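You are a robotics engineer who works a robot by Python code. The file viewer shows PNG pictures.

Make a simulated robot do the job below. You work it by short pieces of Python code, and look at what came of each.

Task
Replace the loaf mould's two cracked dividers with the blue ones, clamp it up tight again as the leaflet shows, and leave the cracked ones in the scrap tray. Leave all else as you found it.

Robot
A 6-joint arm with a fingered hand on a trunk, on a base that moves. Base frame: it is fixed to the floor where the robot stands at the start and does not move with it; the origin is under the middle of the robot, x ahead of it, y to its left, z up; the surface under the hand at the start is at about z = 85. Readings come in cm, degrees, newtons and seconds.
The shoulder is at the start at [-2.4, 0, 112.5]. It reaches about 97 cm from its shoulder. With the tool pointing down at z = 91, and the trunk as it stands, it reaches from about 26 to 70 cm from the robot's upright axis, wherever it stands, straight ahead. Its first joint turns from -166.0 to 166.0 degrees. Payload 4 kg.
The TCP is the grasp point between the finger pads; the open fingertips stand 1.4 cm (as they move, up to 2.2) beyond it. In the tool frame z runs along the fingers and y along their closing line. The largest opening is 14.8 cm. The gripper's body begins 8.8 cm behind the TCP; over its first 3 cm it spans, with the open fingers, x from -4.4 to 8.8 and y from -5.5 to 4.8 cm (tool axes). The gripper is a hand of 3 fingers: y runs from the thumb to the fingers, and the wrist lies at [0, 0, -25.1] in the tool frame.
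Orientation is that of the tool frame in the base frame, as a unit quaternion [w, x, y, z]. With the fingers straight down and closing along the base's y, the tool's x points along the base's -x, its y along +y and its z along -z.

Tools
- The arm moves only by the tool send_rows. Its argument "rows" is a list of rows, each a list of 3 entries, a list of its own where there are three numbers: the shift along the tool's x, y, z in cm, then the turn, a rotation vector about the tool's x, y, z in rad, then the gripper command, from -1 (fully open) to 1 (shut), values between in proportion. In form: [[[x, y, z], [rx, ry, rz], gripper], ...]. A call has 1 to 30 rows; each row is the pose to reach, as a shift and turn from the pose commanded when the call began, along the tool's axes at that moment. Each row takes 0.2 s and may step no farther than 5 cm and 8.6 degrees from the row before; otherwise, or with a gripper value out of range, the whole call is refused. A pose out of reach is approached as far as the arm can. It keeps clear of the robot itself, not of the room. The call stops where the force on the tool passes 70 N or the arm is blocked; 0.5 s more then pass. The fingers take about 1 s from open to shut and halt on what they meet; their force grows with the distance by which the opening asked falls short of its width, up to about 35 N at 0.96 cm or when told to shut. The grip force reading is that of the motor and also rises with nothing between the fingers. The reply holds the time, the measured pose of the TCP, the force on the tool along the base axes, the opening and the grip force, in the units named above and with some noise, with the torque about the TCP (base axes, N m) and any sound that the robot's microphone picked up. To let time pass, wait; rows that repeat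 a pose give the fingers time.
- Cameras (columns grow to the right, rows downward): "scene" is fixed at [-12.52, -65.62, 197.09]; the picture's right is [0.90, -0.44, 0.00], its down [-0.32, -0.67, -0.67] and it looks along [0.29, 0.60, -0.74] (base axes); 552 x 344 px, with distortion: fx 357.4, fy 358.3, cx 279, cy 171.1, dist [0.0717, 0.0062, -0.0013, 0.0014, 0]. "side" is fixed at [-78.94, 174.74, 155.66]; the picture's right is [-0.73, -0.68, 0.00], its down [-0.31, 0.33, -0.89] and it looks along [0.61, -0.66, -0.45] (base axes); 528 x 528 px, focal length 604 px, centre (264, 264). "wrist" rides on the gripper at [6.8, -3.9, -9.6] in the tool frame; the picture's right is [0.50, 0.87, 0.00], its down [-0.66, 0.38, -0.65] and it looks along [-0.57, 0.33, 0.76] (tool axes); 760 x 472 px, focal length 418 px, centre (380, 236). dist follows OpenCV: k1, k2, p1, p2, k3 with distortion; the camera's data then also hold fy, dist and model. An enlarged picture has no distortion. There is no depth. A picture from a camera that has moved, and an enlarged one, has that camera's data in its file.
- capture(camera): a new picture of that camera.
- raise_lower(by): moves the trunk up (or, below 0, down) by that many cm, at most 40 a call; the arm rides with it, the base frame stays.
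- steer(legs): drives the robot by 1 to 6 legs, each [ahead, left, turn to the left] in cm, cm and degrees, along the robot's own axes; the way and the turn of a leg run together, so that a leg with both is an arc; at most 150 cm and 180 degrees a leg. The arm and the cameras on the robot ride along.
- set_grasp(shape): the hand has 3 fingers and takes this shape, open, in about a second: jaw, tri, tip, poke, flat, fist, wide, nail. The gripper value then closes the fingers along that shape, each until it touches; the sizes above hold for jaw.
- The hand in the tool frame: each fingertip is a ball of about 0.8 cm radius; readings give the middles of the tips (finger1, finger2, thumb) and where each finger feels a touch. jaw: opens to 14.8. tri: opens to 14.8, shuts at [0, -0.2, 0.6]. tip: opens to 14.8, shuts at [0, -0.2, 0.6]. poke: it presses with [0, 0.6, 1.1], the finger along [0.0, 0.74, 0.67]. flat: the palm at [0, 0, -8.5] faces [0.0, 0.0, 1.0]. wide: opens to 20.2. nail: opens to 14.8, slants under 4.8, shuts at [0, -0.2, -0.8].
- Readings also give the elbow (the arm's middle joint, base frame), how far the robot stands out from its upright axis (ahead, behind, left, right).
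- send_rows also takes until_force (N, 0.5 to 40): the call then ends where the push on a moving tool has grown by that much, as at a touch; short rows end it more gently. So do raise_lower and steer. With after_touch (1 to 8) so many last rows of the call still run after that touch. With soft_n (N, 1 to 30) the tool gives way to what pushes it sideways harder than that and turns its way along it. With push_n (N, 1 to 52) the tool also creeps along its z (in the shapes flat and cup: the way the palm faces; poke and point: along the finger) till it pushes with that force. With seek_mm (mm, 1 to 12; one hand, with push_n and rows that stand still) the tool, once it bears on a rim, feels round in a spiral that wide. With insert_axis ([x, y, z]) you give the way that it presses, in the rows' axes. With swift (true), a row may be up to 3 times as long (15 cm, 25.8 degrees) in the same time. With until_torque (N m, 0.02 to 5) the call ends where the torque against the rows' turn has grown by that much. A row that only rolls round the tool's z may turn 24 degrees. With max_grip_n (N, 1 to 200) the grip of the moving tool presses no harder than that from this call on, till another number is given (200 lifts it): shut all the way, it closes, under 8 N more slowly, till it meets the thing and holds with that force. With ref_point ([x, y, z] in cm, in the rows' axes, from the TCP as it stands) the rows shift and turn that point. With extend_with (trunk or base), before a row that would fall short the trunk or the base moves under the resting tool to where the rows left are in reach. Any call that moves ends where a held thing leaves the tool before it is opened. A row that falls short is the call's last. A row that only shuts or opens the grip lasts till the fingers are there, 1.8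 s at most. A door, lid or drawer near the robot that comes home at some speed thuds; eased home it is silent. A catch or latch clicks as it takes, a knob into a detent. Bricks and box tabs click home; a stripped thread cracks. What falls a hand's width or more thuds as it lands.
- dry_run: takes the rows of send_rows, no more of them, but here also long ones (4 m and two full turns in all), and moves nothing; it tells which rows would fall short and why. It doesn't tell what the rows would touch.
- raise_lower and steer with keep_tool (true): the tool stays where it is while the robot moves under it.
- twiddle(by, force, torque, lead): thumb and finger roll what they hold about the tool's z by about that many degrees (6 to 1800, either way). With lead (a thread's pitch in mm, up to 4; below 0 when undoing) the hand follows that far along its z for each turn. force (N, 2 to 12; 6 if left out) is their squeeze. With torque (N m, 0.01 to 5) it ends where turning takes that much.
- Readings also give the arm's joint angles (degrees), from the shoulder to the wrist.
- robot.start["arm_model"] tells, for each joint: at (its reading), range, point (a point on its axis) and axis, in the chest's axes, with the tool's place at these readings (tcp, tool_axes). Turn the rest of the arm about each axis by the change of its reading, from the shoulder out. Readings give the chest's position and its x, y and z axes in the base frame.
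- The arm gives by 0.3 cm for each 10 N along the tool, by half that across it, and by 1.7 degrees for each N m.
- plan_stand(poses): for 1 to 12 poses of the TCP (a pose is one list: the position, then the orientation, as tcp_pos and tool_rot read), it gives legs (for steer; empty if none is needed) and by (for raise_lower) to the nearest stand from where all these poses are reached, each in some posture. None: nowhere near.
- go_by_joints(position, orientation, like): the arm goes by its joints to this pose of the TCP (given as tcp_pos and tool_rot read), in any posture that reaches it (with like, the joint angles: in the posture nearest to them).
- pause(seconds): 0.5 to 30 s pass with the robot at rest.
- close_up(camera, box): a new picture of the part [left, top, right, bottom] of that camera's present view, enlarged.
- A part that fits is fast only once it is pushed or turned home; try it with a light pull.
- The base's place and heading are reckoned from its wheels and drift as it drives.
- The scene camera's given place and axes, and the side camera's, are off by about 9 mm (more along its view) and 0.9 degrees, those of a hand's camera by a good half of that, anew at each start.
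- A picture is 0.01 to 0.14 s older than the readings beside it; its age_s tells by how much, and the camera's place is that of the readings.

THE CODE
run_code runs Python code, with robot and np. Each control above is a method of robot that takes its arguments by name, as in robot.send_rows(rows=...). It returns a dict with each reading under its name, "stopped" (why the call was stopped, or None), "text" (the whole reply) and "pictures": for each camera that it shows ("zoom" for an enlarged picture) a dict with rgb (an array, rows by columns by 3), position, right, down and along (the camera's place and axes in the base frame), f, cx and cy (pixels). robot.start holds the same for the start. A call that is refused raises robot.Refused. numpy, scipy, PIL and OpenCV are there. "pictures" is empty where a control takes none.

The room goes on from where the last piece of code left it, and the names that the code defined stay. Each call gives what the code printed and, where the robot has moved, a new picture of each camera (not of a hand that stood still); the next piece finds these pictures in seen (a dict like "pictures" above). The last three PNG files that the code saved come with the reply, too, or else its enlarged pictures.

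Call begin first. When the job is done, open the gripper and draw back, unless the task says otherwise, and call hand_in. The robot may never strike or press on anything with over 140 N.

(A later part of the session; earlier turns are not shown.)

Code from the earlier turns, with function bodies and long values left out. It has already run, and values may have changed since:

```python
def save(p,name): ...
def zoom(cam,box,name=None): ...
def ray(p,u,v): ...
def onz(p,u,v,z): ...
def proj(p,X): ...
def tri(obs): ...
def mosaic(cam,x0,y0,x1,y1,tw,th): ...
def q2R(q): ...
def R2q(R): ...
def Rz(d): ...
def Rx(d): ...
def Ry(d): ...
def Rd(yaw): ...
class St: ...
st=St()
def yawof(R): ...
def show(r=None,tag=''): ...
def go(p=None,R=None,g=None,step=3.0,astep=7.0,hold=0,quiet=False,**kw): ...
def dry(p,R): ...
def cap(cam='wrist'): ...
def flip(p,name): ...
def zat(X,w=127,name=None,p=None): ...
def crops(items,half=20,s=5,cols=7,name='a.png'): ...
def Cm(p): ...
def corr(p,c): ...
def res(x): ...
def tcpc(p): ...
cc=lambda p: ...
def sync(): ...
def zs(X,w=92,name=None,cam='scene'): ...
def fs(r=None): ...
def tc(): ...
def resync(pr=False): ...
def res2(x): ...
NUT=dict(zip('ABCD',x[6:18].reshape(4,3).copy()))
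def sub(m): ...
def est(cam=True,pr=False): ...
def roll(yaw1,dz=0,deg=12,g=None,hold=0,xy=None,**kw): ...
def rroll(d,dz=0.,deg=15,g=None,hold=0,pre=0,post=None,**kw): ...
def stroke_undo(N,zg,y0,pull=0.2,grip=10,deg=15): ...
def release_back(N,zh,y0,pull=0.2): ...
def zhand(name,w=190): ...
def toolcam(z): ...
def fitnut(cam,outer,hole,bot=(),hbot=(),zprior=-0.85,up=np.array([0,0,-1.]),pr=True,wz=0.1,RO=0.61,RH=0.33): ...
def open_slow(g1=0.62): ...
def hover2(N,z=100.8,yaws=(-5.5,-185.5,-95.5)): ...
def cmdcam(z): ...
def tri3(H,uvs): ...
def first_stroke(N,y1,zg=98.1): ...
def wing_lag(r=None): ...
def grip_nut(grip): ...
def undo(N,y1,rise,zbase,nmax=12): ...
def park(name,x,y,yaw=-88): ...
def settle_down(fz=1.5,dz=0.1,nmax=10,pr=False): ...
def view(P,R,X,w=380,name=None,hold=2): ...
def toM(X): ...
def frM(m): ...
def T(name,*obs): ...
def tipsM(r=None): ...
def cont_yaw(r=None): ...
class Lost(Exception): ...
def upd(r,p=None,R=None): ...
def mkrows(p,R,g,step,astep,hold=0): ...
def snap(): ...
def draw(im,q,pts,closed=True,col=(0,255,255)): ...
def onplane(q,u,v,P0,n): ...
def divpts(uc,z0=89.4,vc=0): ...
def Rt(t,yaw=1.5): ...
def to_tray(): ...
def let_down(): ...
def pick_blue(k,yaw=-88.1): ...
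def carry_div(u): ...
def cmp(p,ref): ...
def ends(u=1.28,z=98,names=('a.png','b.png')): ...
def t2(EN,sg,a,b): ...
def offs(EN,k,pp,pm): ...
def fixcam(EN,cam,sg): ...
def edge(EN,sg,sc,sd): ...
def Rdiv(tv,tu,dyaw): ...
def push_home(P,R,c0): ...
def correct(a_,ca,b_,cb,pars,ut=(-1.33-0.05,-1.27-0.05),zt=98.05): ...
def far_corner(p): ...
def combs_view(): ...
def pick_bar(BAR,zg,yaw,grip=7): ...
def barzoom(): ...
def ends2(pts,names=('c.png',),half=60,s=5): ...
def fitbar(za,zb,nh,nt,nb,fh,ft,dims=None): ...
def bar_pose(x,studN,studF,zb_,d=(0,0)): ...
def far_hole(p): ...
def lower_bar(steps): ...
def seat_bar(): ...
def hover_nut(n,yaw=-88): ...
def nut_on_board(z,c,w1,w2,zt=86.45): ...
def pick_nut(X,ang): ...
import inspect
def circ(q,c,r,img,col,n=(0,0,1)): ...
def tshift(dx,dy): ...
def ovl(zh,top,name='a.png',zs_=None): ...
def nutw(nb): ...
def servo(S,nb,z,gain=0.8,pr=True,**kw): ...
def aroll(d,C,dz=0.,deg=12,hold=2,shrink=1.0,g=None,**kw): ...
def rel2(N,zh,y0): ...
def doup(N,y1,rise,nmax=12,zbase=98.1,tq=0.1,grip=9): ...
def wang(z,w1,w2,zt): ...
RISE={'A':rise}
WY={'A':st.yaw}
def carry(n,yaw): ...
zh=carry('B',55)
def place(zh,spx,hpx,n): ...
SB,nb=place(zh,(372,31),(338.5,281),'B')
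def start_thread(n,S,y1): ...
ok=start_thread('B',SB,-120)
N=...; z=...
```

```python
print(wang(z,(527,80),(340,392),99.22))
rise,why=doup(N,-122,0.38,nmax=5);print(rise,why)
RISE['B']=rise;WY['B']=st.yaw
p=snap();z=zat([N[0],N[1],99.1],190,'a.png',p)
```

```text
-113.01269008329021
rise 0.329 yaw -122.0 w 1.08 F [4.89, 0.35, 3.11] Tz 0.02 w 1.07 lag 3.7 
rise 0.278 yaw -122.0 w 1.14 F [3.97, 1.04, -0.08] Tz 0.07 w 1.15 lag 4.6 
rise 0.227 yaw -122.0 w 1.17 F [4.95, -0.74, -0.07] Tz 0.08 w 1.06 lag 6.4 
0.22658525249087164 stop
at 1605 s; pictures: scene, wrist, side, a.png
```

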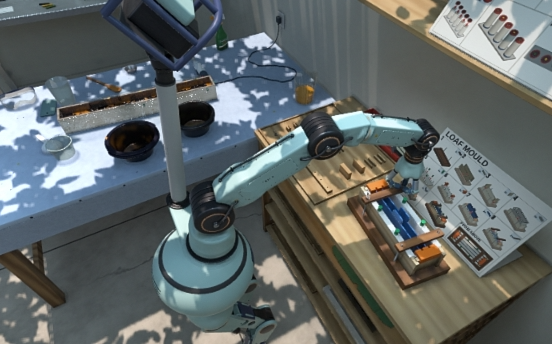

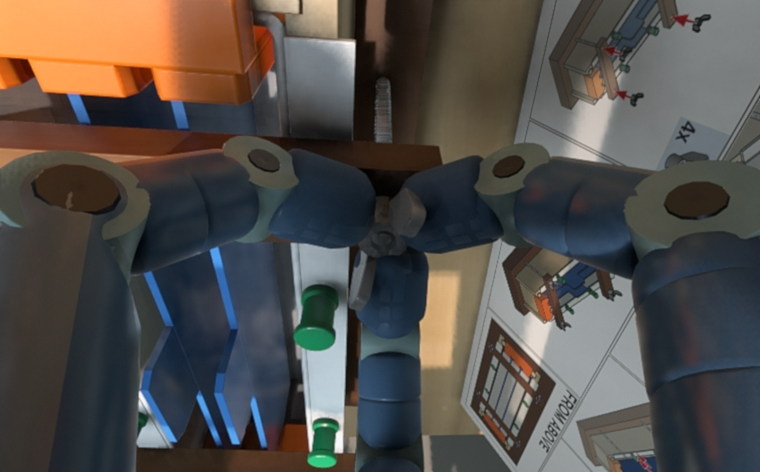

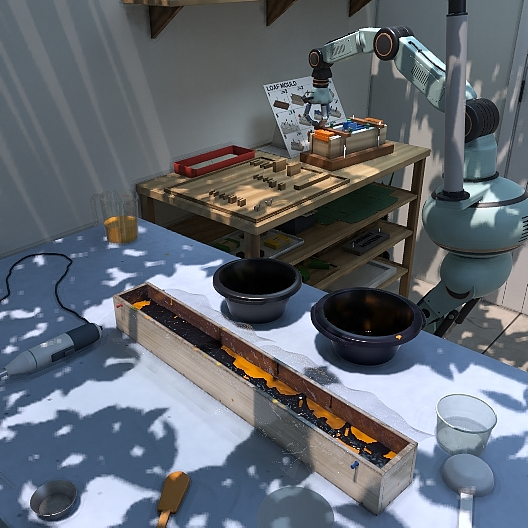

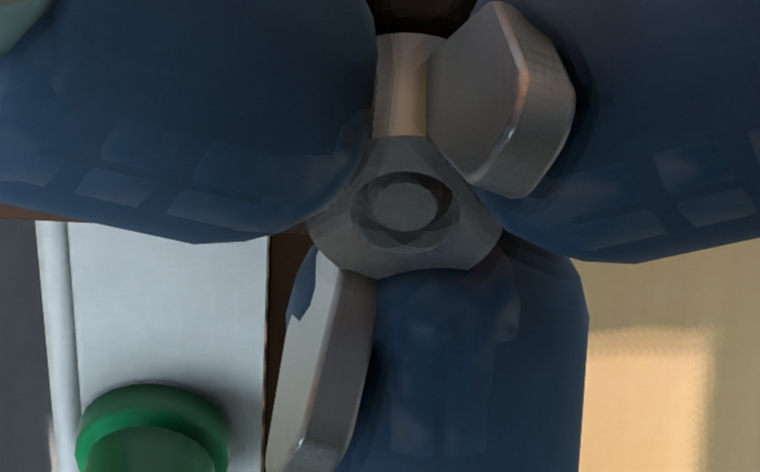

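```python
def tz(n=6):
    T=[]
    for i in range(n):
        r=go(quiet=True);T.append(r['torque'][2])
    return round(float(np.mean(T)),3),T
print(tz(8))
r=robot.pause(seconds=1.5);print(r['text'][:300])
```

```text
(0.053, [0.08, 0.05, 0.03, 0.05, 0.07, 0.06, 0.03, 0.05])
clock: 1608.6
tcp_pos: [63.0, -10.84, 98.03]
tool_rot: [0.002, 0.874, 0.486, 0.0]
contact_force: [4.1, 0.0, -0.2]
mean force: [5.01, -0.29, -0.66]
torque: [0.0, 0.01, 0.02]
grip_width: 1.08
finger_force: 8.5
shape: nail
fingertips: [[0.92, 0.51, -0.89], [-1.08, 0.69, -0.86], [0.03, -1.32, -0.82]]
to
at 1609 s; pictures: scene, wrist, side
```

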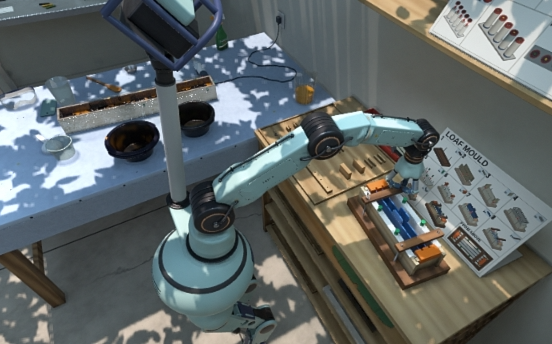

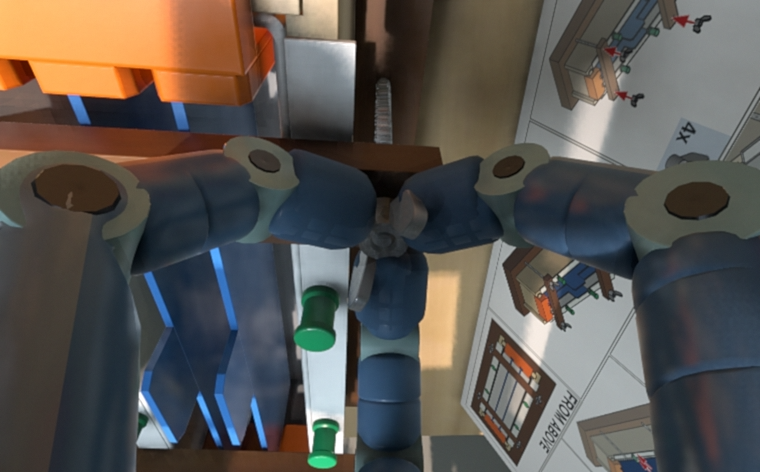

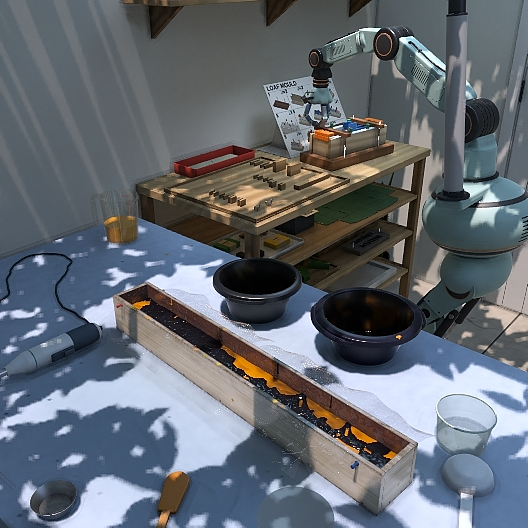

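```python
src=inspect.getsource(doup).replace("abs(r['torque'][2])>0.07","abs(r['torque'][2])>0.11")
exec(src)
NUT['B'][0]+=0.04;N=NUT['B']
rel2(N,100.8,63)
rise,why=doup(N,-122,rise,nmax=2);print(rise,why)
RISE['B']=rise;WY['B']=st.yaw
p=snap() if why=='more' else cap();z=zat([N[0],N[1],99.1],190,'a.png',p)
```

```text
rise 0.175 yaw -122.0 w 1.15 F [3.44, 1.65, 0.14] Tz 0.01 w 1.0 lag 6.5 
rise 0.123 yaw -122.0 w 1.03 F [1.33, -3.1, 0.25] Tz 0.03 w 1.02 lag 0.9 
0.12339381738089178 more
at 1638 s; pictures: scene, wrist, side, a.png
```

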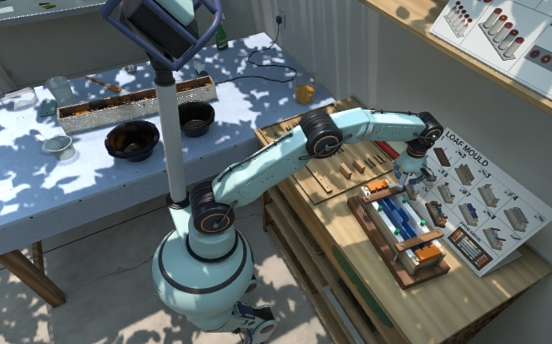

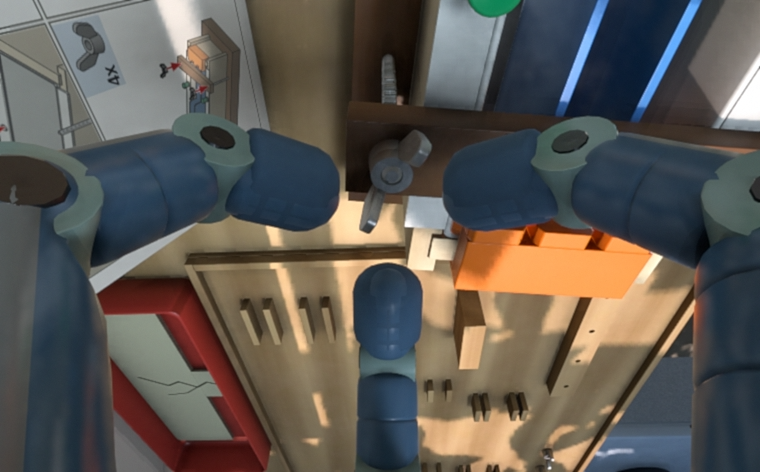

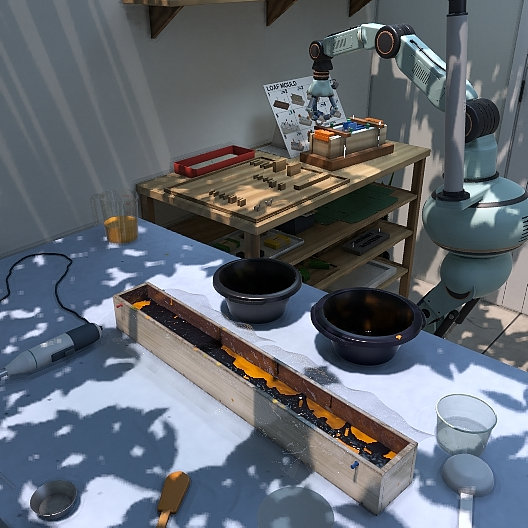

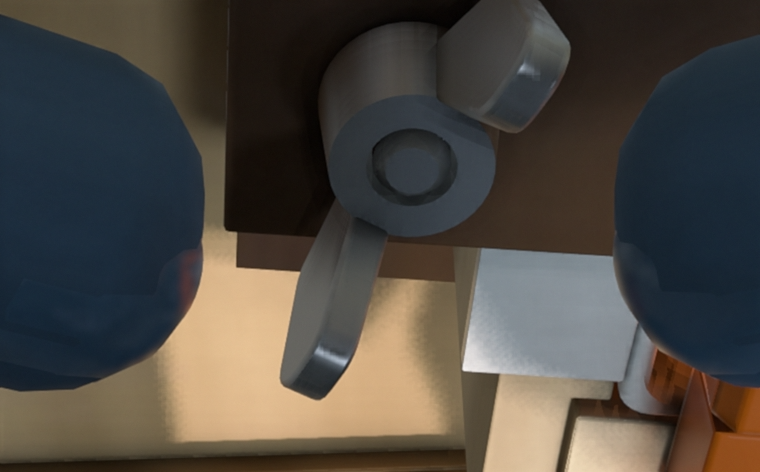

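```python
go([N[0],N[1],104],step=1.5,quiet=True)
rroll(-88-st.yaw,deg=20,hold=1);est()
zb=hover_nut('C')
```

```text
at 1647 s; pictures: scene, wrist, side, b.png
```

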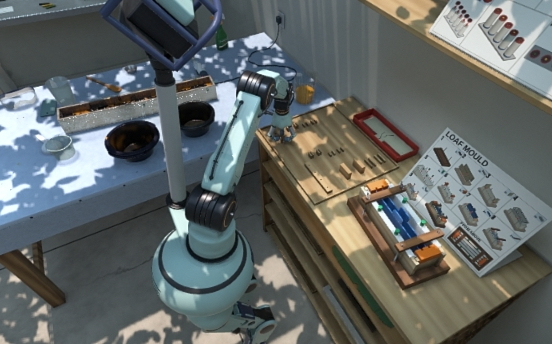

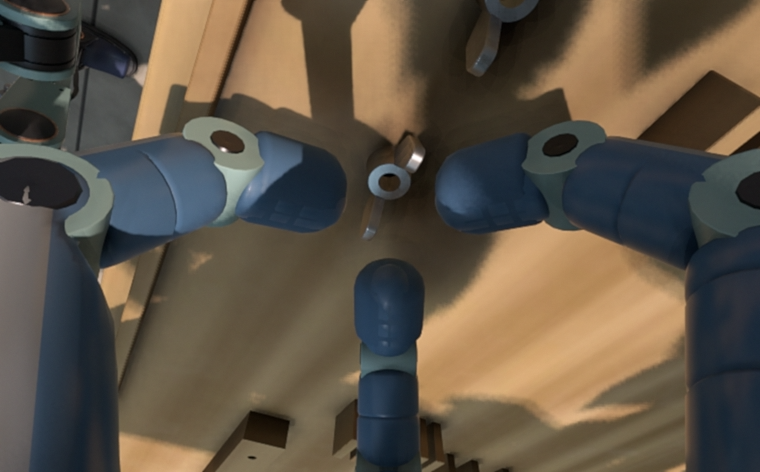

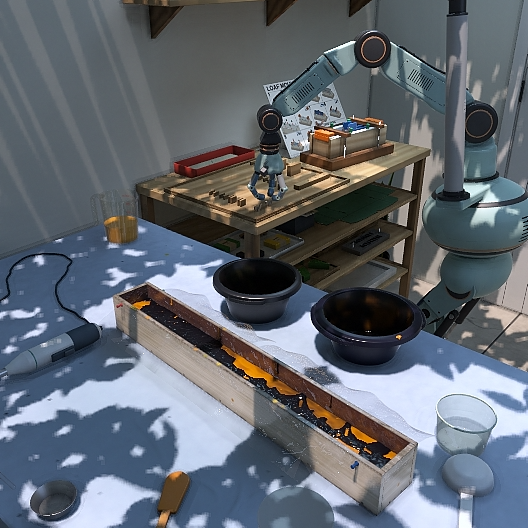

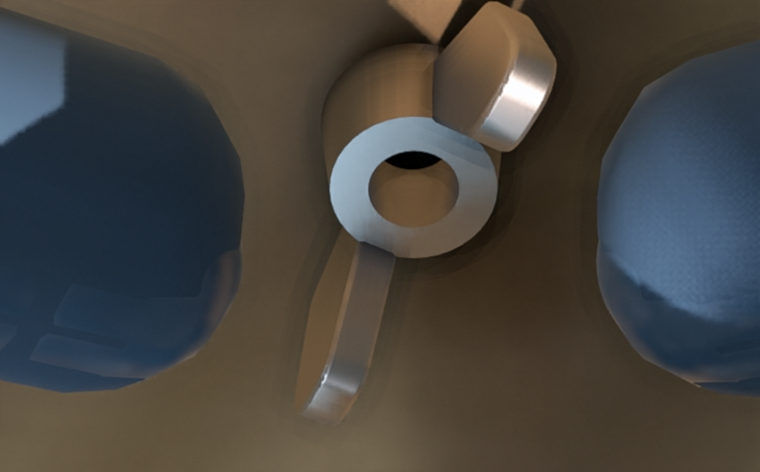

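```python
X,ang=nut_on_board(zb,(414,189),(521,102),(334,393))
X=onz(cc(zb),414,189,86.45)-Rd(ang)[:,1]*0.05
Z0,Z1,Z2=pick_nut(X,ang)
```

```text
[array([41.59, 41.44, 86.45]), array([41.73, 41.32, 86.45])] -84.8747078883226
[0.42, 0.29, -0.02]
board at 85.58891835758634 [-0.2, -0.14, 0.91]
   w 1.04 ff 2.7 tips [[0.74, 0.51, -0.8], [-1.09, 0.72, -0.88], [0.03, -1.45, -0.78]] touch [[0.29, 0.12, -0.63], [-0.68, 0.26, -0.71], [-0.27, -0.92, -0.55]] F [-0.05, 0.07, 0.53] T [0.0, 0.01, 0.02] 
   w 0.96 ff 2.9 tips [[0.74, 0.51, -0.8], [-1.09, 0.72, -0.88], [0.02, -1.4, -0.75]] touch [[0.29, 0.2, -0.73], [-0.67, 0.19, -0.67], [-0.21, -0.81, -0.58]] F [-0.21, -0.13, -0.22] T [0.01, 0.03, 0.02]
at 1658 s; pictures: scene, wrist, side, a.png
```

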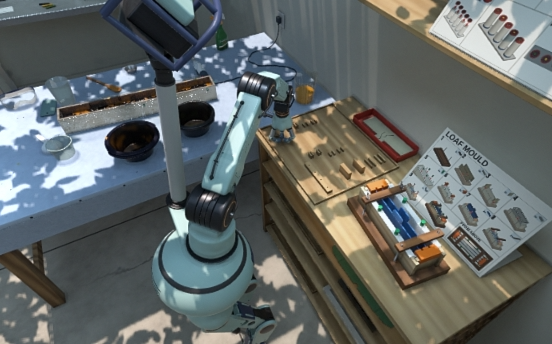

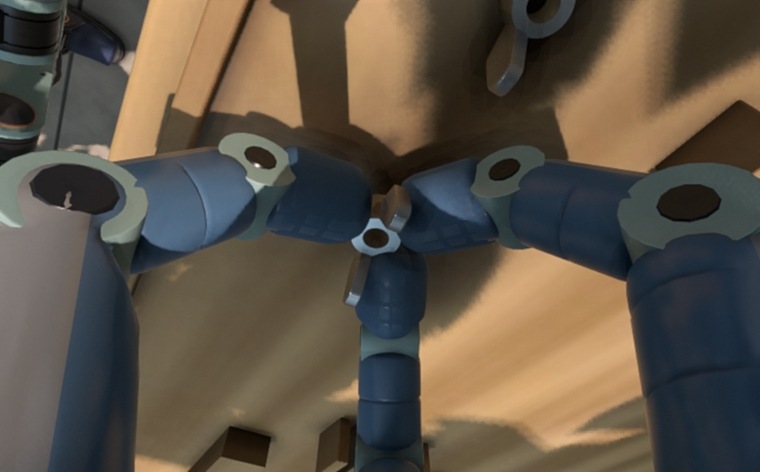

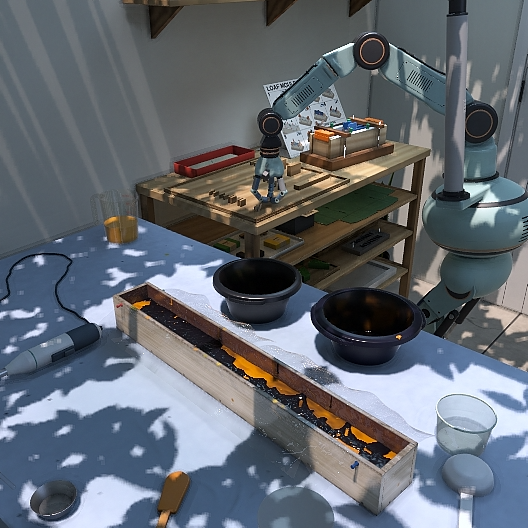

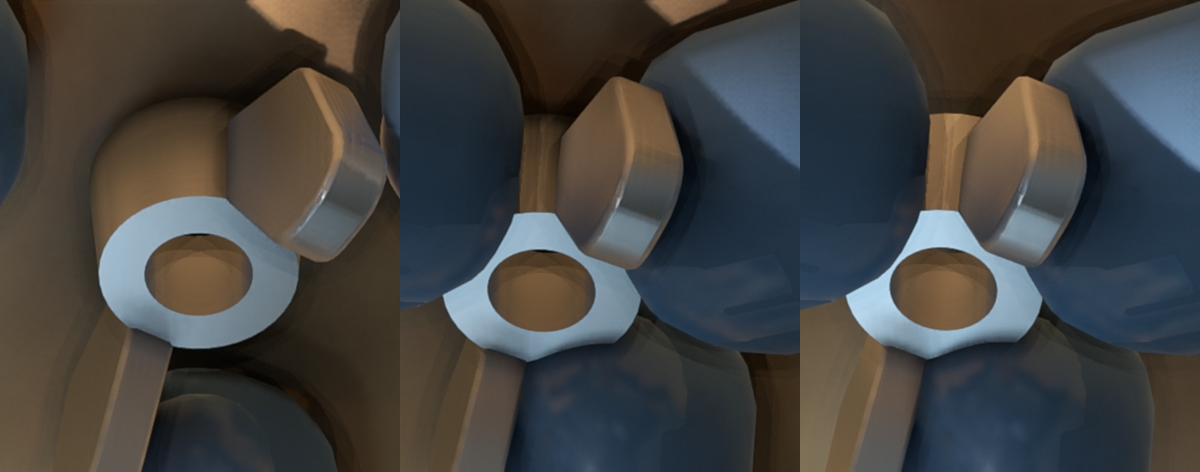

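```python
zh=carry('C',38)
```

```text
w 0.97 ff 3.2 tips [[0.87, 0.55, -0.81], [-1.15, 0.72, -0.9], [0.02, -1.4, -0.75]] touch [[0.28, 0.2, -0.73], [-0.8, 0.2, -0.63], [-0.21, -0.82, -0.77]] F [0.08, 0.15, 0.01] T [-0.02, -0.03, 0.01] 
[374.21  29.9 ] [ 47.57 -29.36 101.  ] [47.71, -29.24, 101.02]
at 1672 s; pictures: scene, wrist, side, a.png
```

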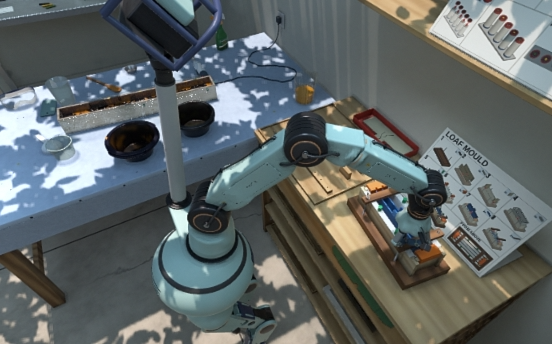

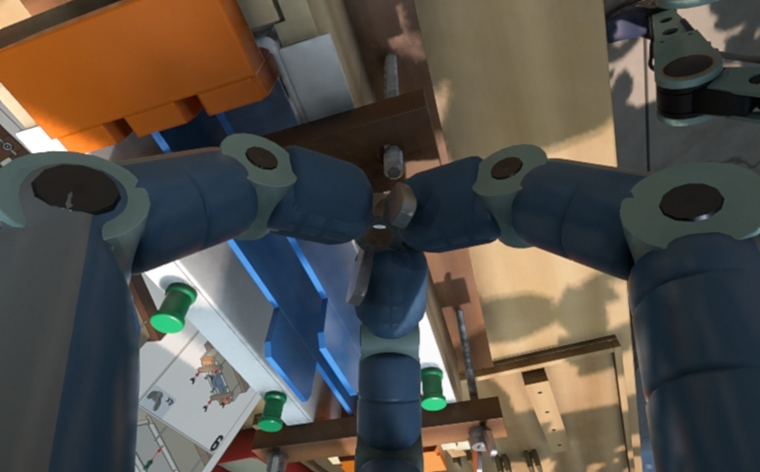

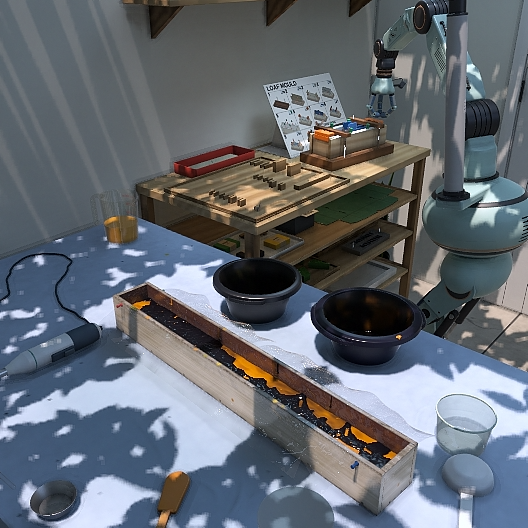

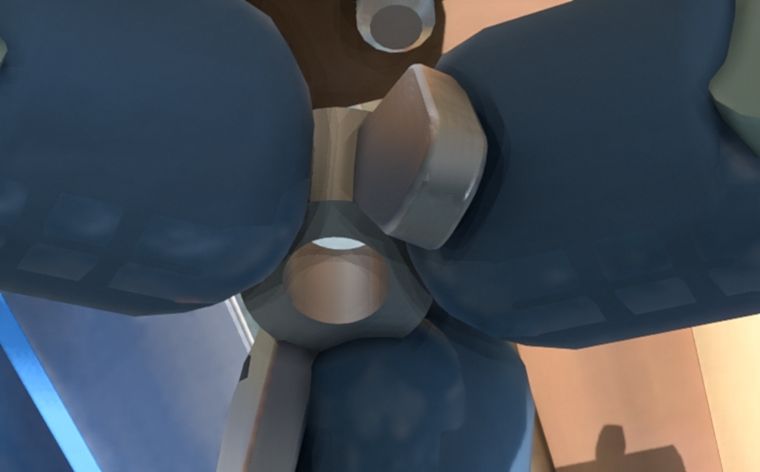

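```python
S=onz(cc(zh),396,27,99.02);nb=onz(toolcam(zh),336,280,-0.83);nb[2]=0;print(S,nb,NUT['C'])
P=S-st.R@nb
go([P[0],P[1],100.55],step=0.3,hold=3,quiet=True);print(st.p,st.last['tcp_pos'])
zh=zhand('a.png');print(proj(cc(zh),S))
```

```text
[ 47.4  -29.33  99.02] [-0.14 -0.18  0.  ] [ 47.56 -29.37  98.79]
[ 47.18 -29.27 100.55] [47.38, -29.25, 100.61]
[356.81  71.45]
at 1673 s; pictures: scene, wrist, side, a.png
```

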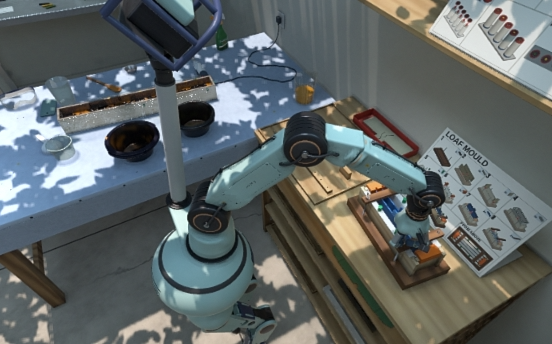

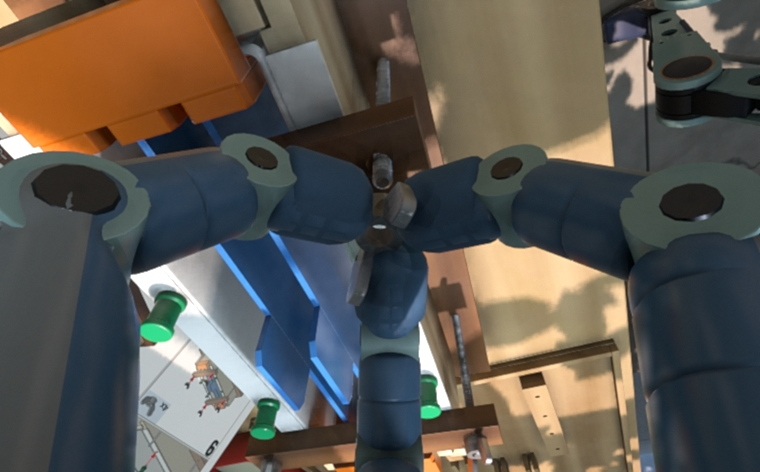

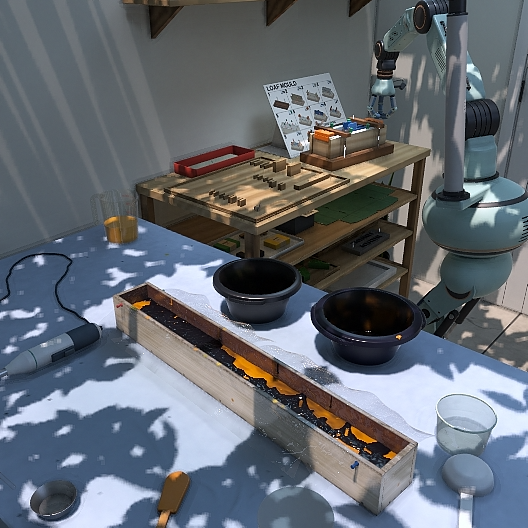

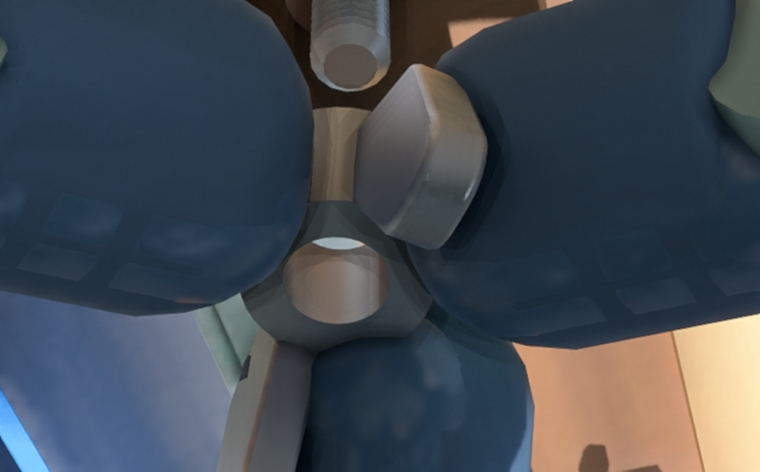

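```python
NUT['C'][:2]=(S[:2]*2+NUT['C'][:2])/3
SC,nb=place(zh,(350,66),(336,280),'C')
```

```text
stud [ 47.43 -29.39  99.02] prior [ 47.45 -29.34  98.79] nut in tool [-0.14 -0.18  0.  ]
bias [ 0.02 -0.  ]
z 99.10 meas [47.16, -29.33, 99.06] err [-0.06 -0.01] F [0.21, -0.25, -0.33] w 0.97
z 99.02 meas [47.16, -29.33, 99.07] err [-0.06 -0.01] F [0.03, 0.07, -0.4] w 0.97
z 98.94 meas [47.14, -29.28, 98.95] err [-0.08  0.04] F [0.22, -0.1, 0.36] w 0.97
z 98.86 meas [47.23, -29.39, 98.86] err [ 0.01 -0.07] F [0.02, -0.26, -0.5] w 0.97
z 98.78 meas [47.34, -29.18, 98.75] err [0.12 0.14] F [-0.01, 0.21, -0.09] w 0.97
z 98.70 meas [47.34, -29.18, 98.75] err [0.12 0.14] F [-0.11, -0.51, -0.06] w 0.97
z 98.62 meas [47.28, -29.32, 98.68] err [ 0.06 -0.  ] F [-0.21, -0.37, -0.11] w 0.97
z 98.54 meas [47.25, -29.19, 98.42] err [0.03 0.13] F [-0.45, -0.5, -0.97] w 0.96
z 98.46 meas [47.25, -29.19, 98.37] err [0.03 0.13] F [-0.33, -0.58, 1.78] w 0.98
at 1686 s; pictures: scene, wrist, side, a.png
```

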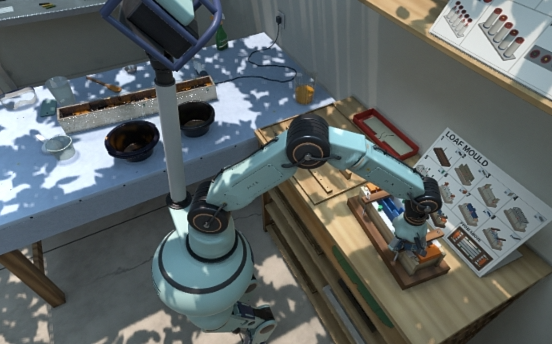

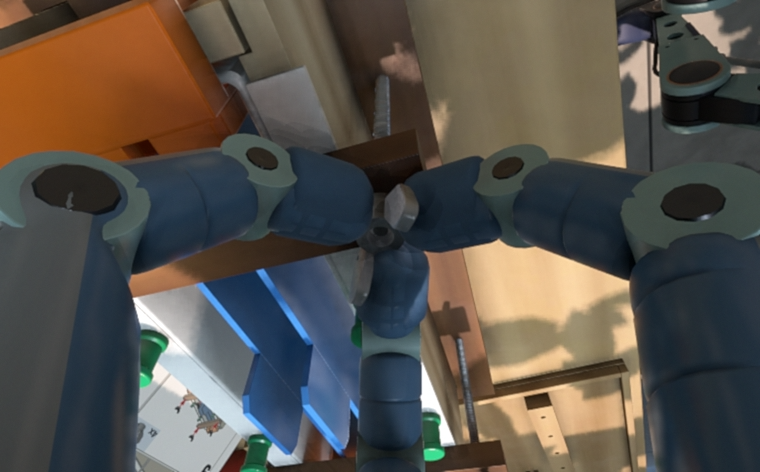

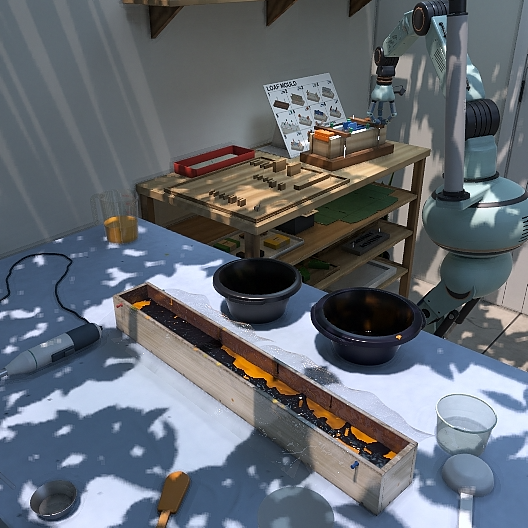

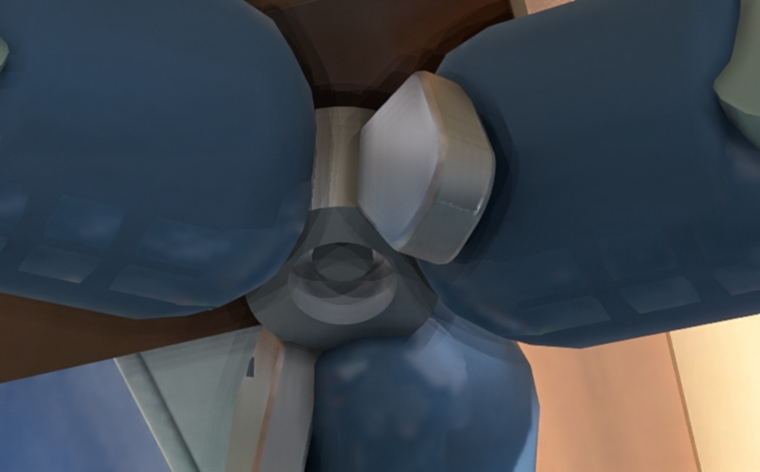

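```python
go([st.p[0],st.p[1],98.36],quiet=True)
NUT['C'][:2]=[47.51,-29.36]
ok=start_thread('C',SC,-142);print(ok,wing_lag())
if ok:
    N=NUT['C'];rel2(N,101.0,44)
    p=snap();z=zat([N[0],N[1],99.3],190,'a.png',p);print(N,st.last['joints allow a turn about the tool\'s z of'])
```

```text
t 1692.2 p [ 47.71 -29.41  98.26] yaw -142.3 z [0.001, -0.002, -1.0] F [4.9, -1.3, 2.7] T [-0.01, 0.02, 0.07] w 0.92 ff 2.7  
   w 0.92 ff 2.7 tips [[0.87, 0.55, -0.81], [-0.92, 0.86, -0.82], [0.02, -1.4, -0.75]] touch [[0.52, 0.19, -0.67], [-0.92, 0.3, -0.78], [-0.07, -0.81, -0.71]] F [5.14, -1.39, 2.36] T [-0.01, 0.02, 0.07] 
[ 47.61 -29.39  98.4 ] [47.74, -29.4, 98.31] [3.52, -0.93, -0.8] 0.93
[ 47.61 -29.39  98.52] [47.66, -29.51, 98.37] [4.04, -0.25, -3.25] 0.94
True 7.614711942031021
[ 47.47 -29.37  98.79] [340.0, 0.0]
at 1699 s; pictures: scene, wrist, side, b.png, a.png
```

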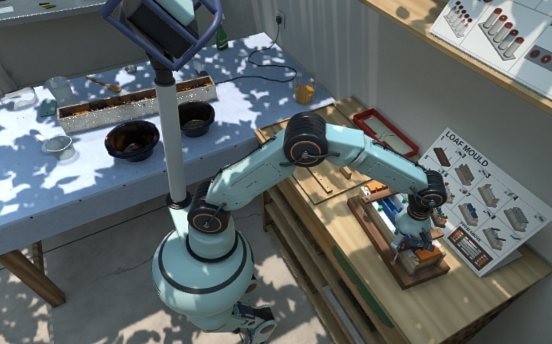

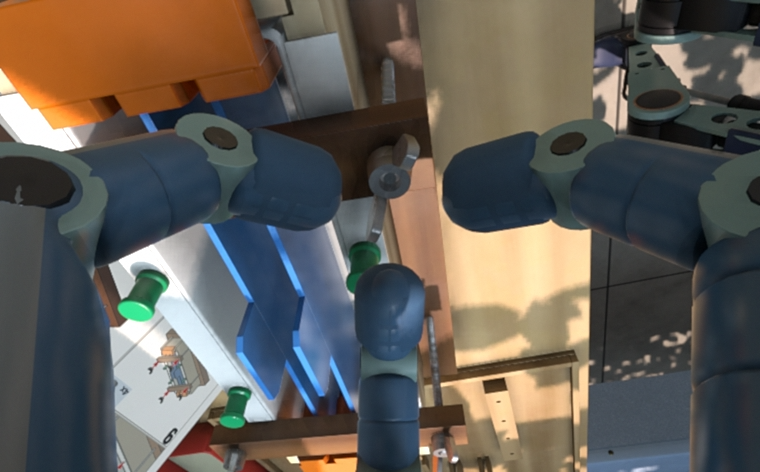

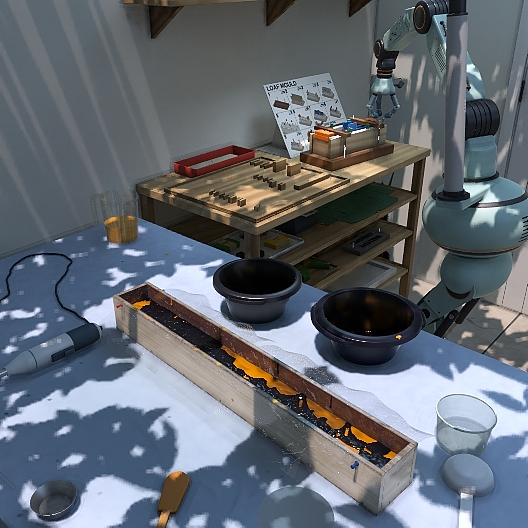

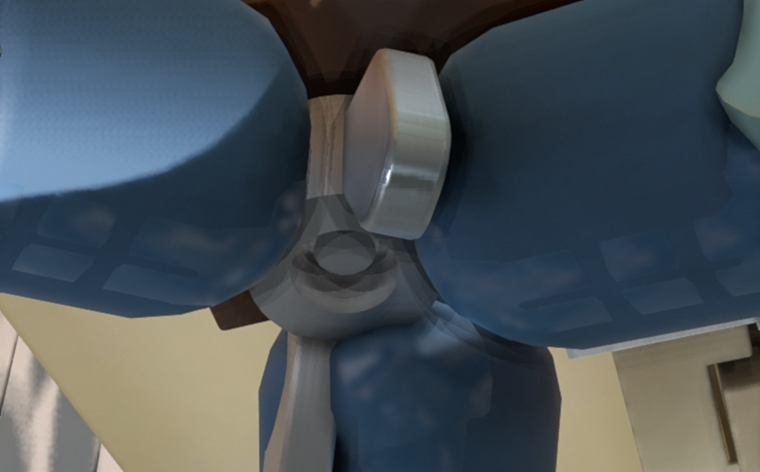

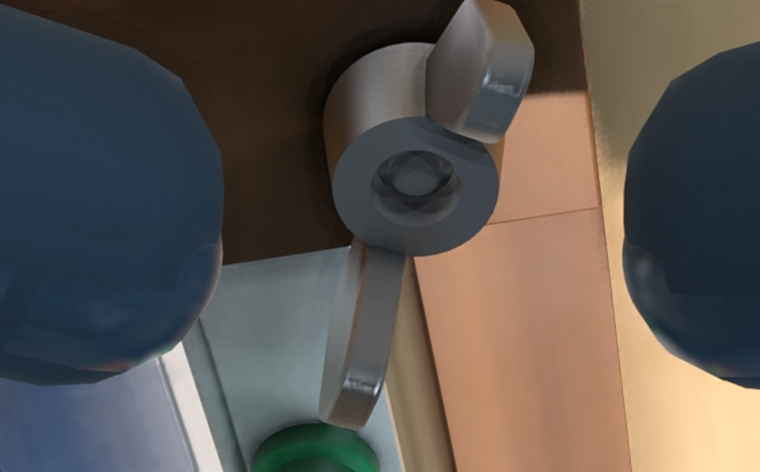

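```python
a=wang(z,(503,100),(356,405),99.22);print(a,onz(cc(z),415,187,99.22))
NUT['C'][:2]=[47.53,-29.39];N=NUT['C']
rroll(-124-st.yaw,deg=22,hold=1);est()
rise,why=doup(N,-150,0.385,nmax=6);print(rise,why)
RISE['C']=rise;WY['C']=st.yaw
p=snap() if why=='more' else cap();z=zat([N[0],N[1],99.1],190,'a.png',p)
```

```text
-126.1030922760334 [ 47.46 -29.39  99.22]
rise 0.378 yaw -150.0 w 1.14 F [0.16, -3.33, 0.16] Tz 0.02 w 1.15 lag -1.1 
rise 0.328 yaw -150.0 w 1.22 F [1.56, 1.76, 0.19] Tz 0.04 w 1.22 lag 8.6 
rise 0.276 yaw -150.0 w 1.13 F [-1.0, -2.12, -0.13] Tz 0.03 w 1.25 lag 2.2 
rise 0.225 yaw -150.0 w 1.28 F [-0.34, -0.02, -0.04] Tz 0.07 w 1.32 lag 3.1 
rise 0.174 yaw -150.0 w 1.11 F [3.98, -2.85, 1.85] Tz 0.02 w 1.02 lag -1.4 
rise 0.125 yaw -150.0 w 1.13 F [0.51, -3.52, -0.06] Tz 0.04 w 0.99 lag -0.0 
0.1246519777154845 more
at 1768 s; pictures: scene, wrist, side, a.png
```

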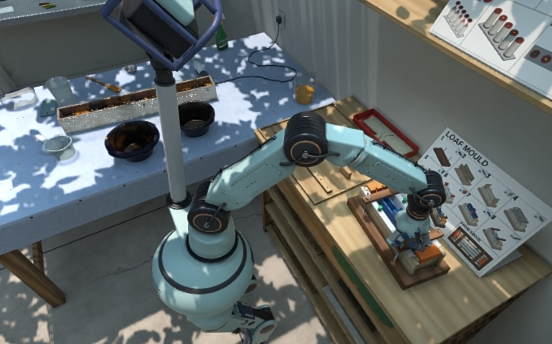

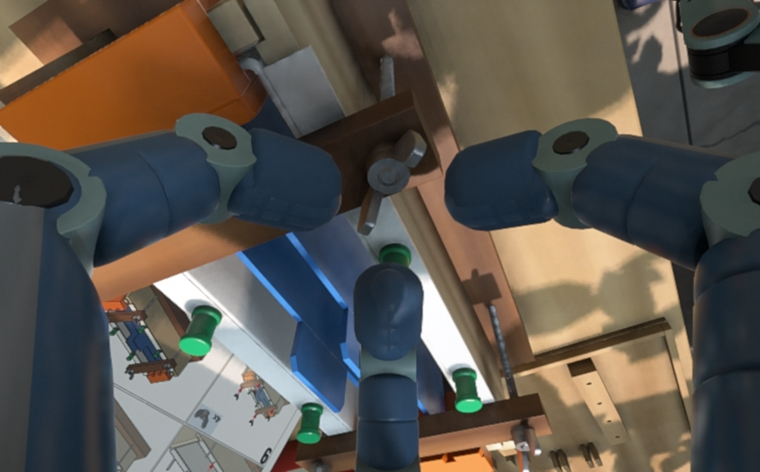

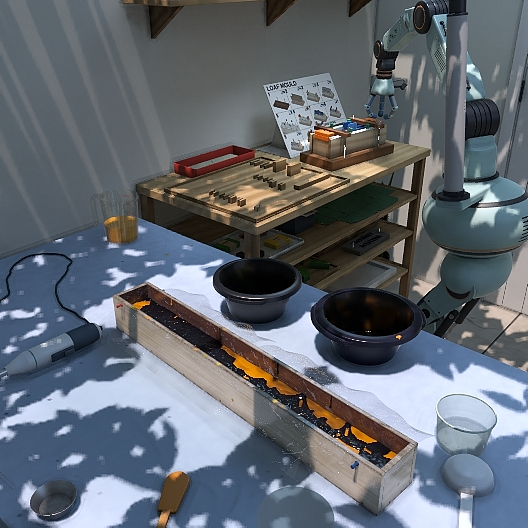

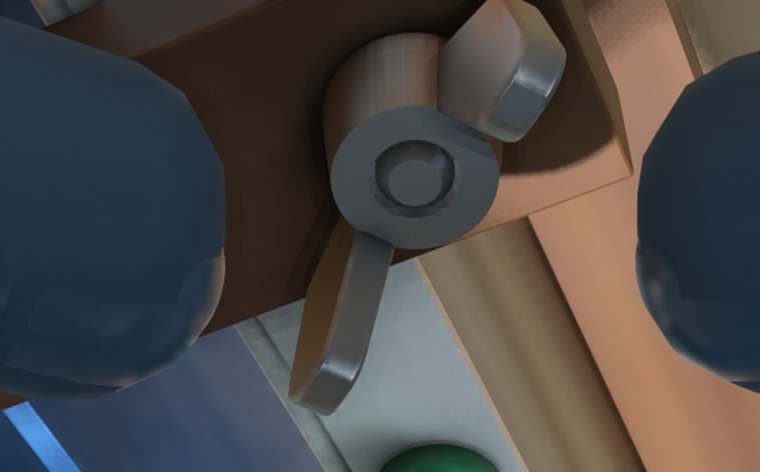

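```python
go([N[0],N[1],104],step=1.5,quiet=True)
rroll(-88-st.yaw,deg=20,hold=1);est()
go([48,0,104],step=3.5,quiet=True)
zb=hover_nut('D')
```

```text
at 1779 s; pictures: scene, wrist, side, b.png
```

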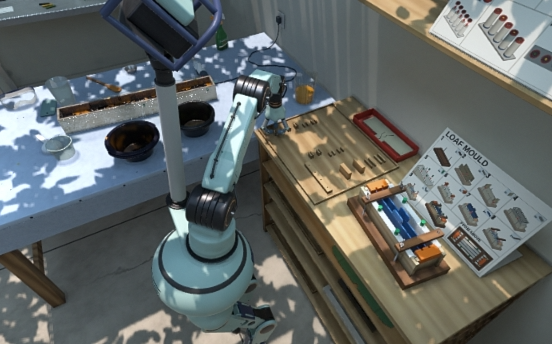

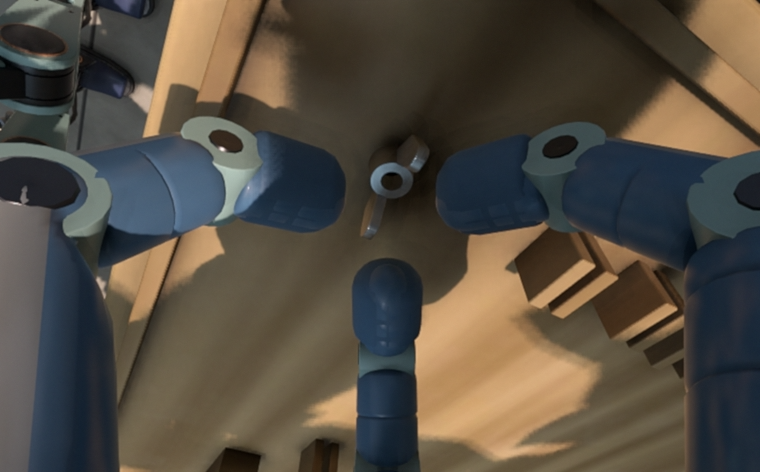

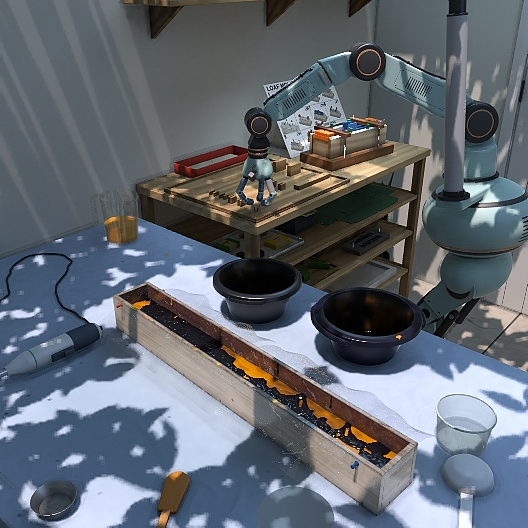

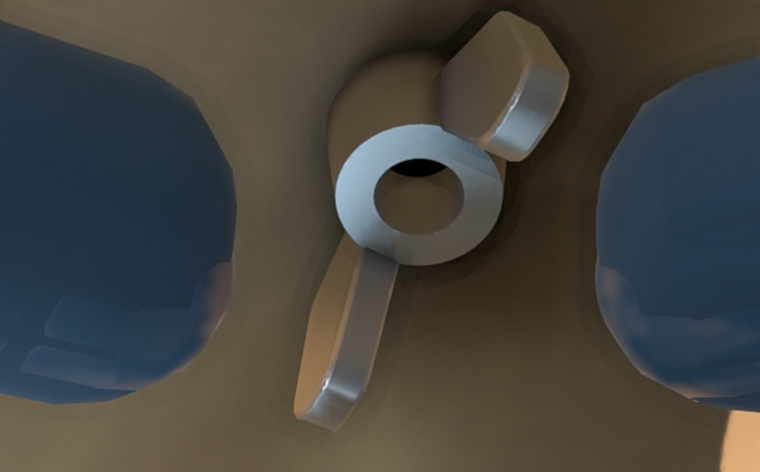

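```python
X,ang=nut_on_board(zb,(419.5,196),(533,113),(334,399))
X=onz(cc(zb),419.5,196,86.45)
Z0,Z1,Z2=pick_nut(X,ang)
```

```text
[array([41.25, 47.09, 86.45]), array([41.36, 47.08, 86.45])] -86.58041045871043
[0.31, 0.04, -0.17]
board at 85.66893615778082 [0.4, 0.06, 1.04]
   w 0.99 ff 3.2 tips [[1.08, 0.71, -0.95], [-0.85, 0.51, -0.87], [-0.01, -1.55, -0.82]] touch [[0.75, 0.16, -0.66], [-0.3, 0.14, -0.75], [0.25, -0.85, -0.45]] F [-0.1, 0.03, 0.77] T [-0.03, 0.04, -0.02] 
   w 0.97 ff 3.0 tips [[1.08, 0.71, -0.95], [-0.88, 0.47, -0.77], [-0.01, -1.55, -0.82]] touch [[0.83, 0.25, -0.68], [-0.42, 0.13, -0.71], [0.19, -0.91, -0.52]] F [-0.25, -0.16, -0.4] T [-0.05, 0.05, 0.03]
at 1789 s; pictures: scene, wrist, side, a.png
```

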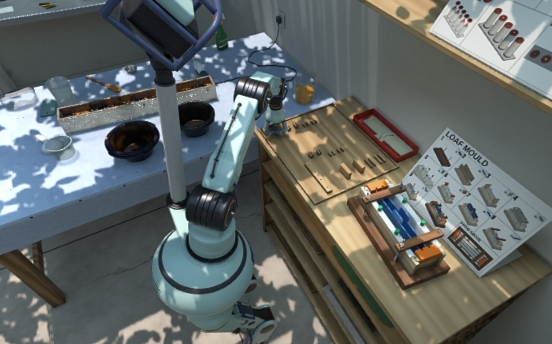

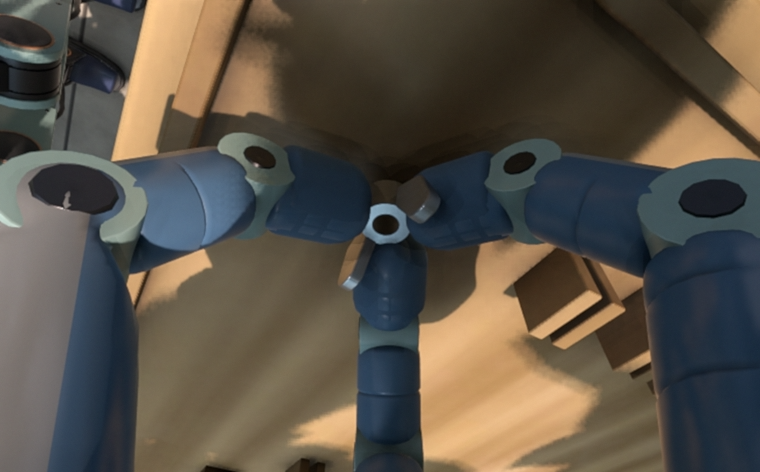

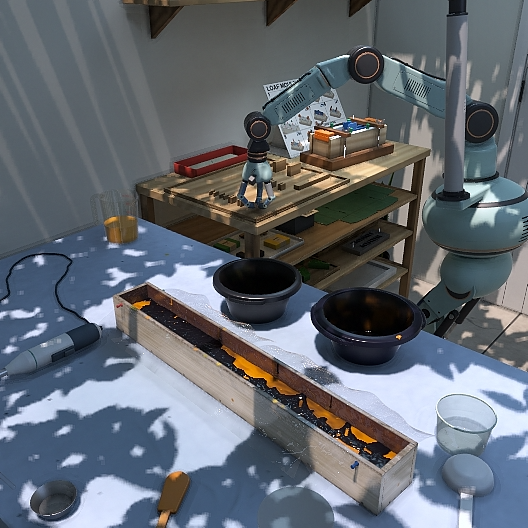

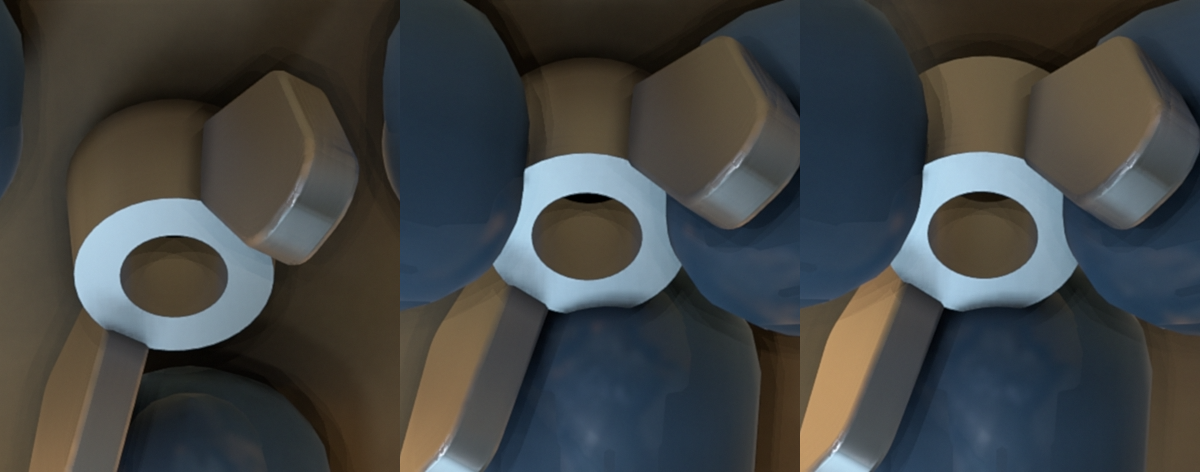

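```python
go([st.p[0],st.p[1],104],step=1.5,quiet=True)
go([50,0,104],step=2.5,quiet=True)
zh=carry('D',42)
```

```text
w 0.97 ff 3.1 tips [[1.08, 0.71, -0.95], [-0.87, 0.52, -0.78], [0.03, -1.44, -0.78]] touch [[0.76, 0.25, -0.54], [-0.39, 0.12, -0.8], [0.19, -0.79, -0.85]] F [-0.09, -0.01, -0.42] T [0.02, -0.01, 0.02] 
[372.48  51.56] [ 61.05 -30.62 100.99] [61.16, -30.57, 101.05]
at 1805 s; pictures: scene, wrist, side, a.png
```

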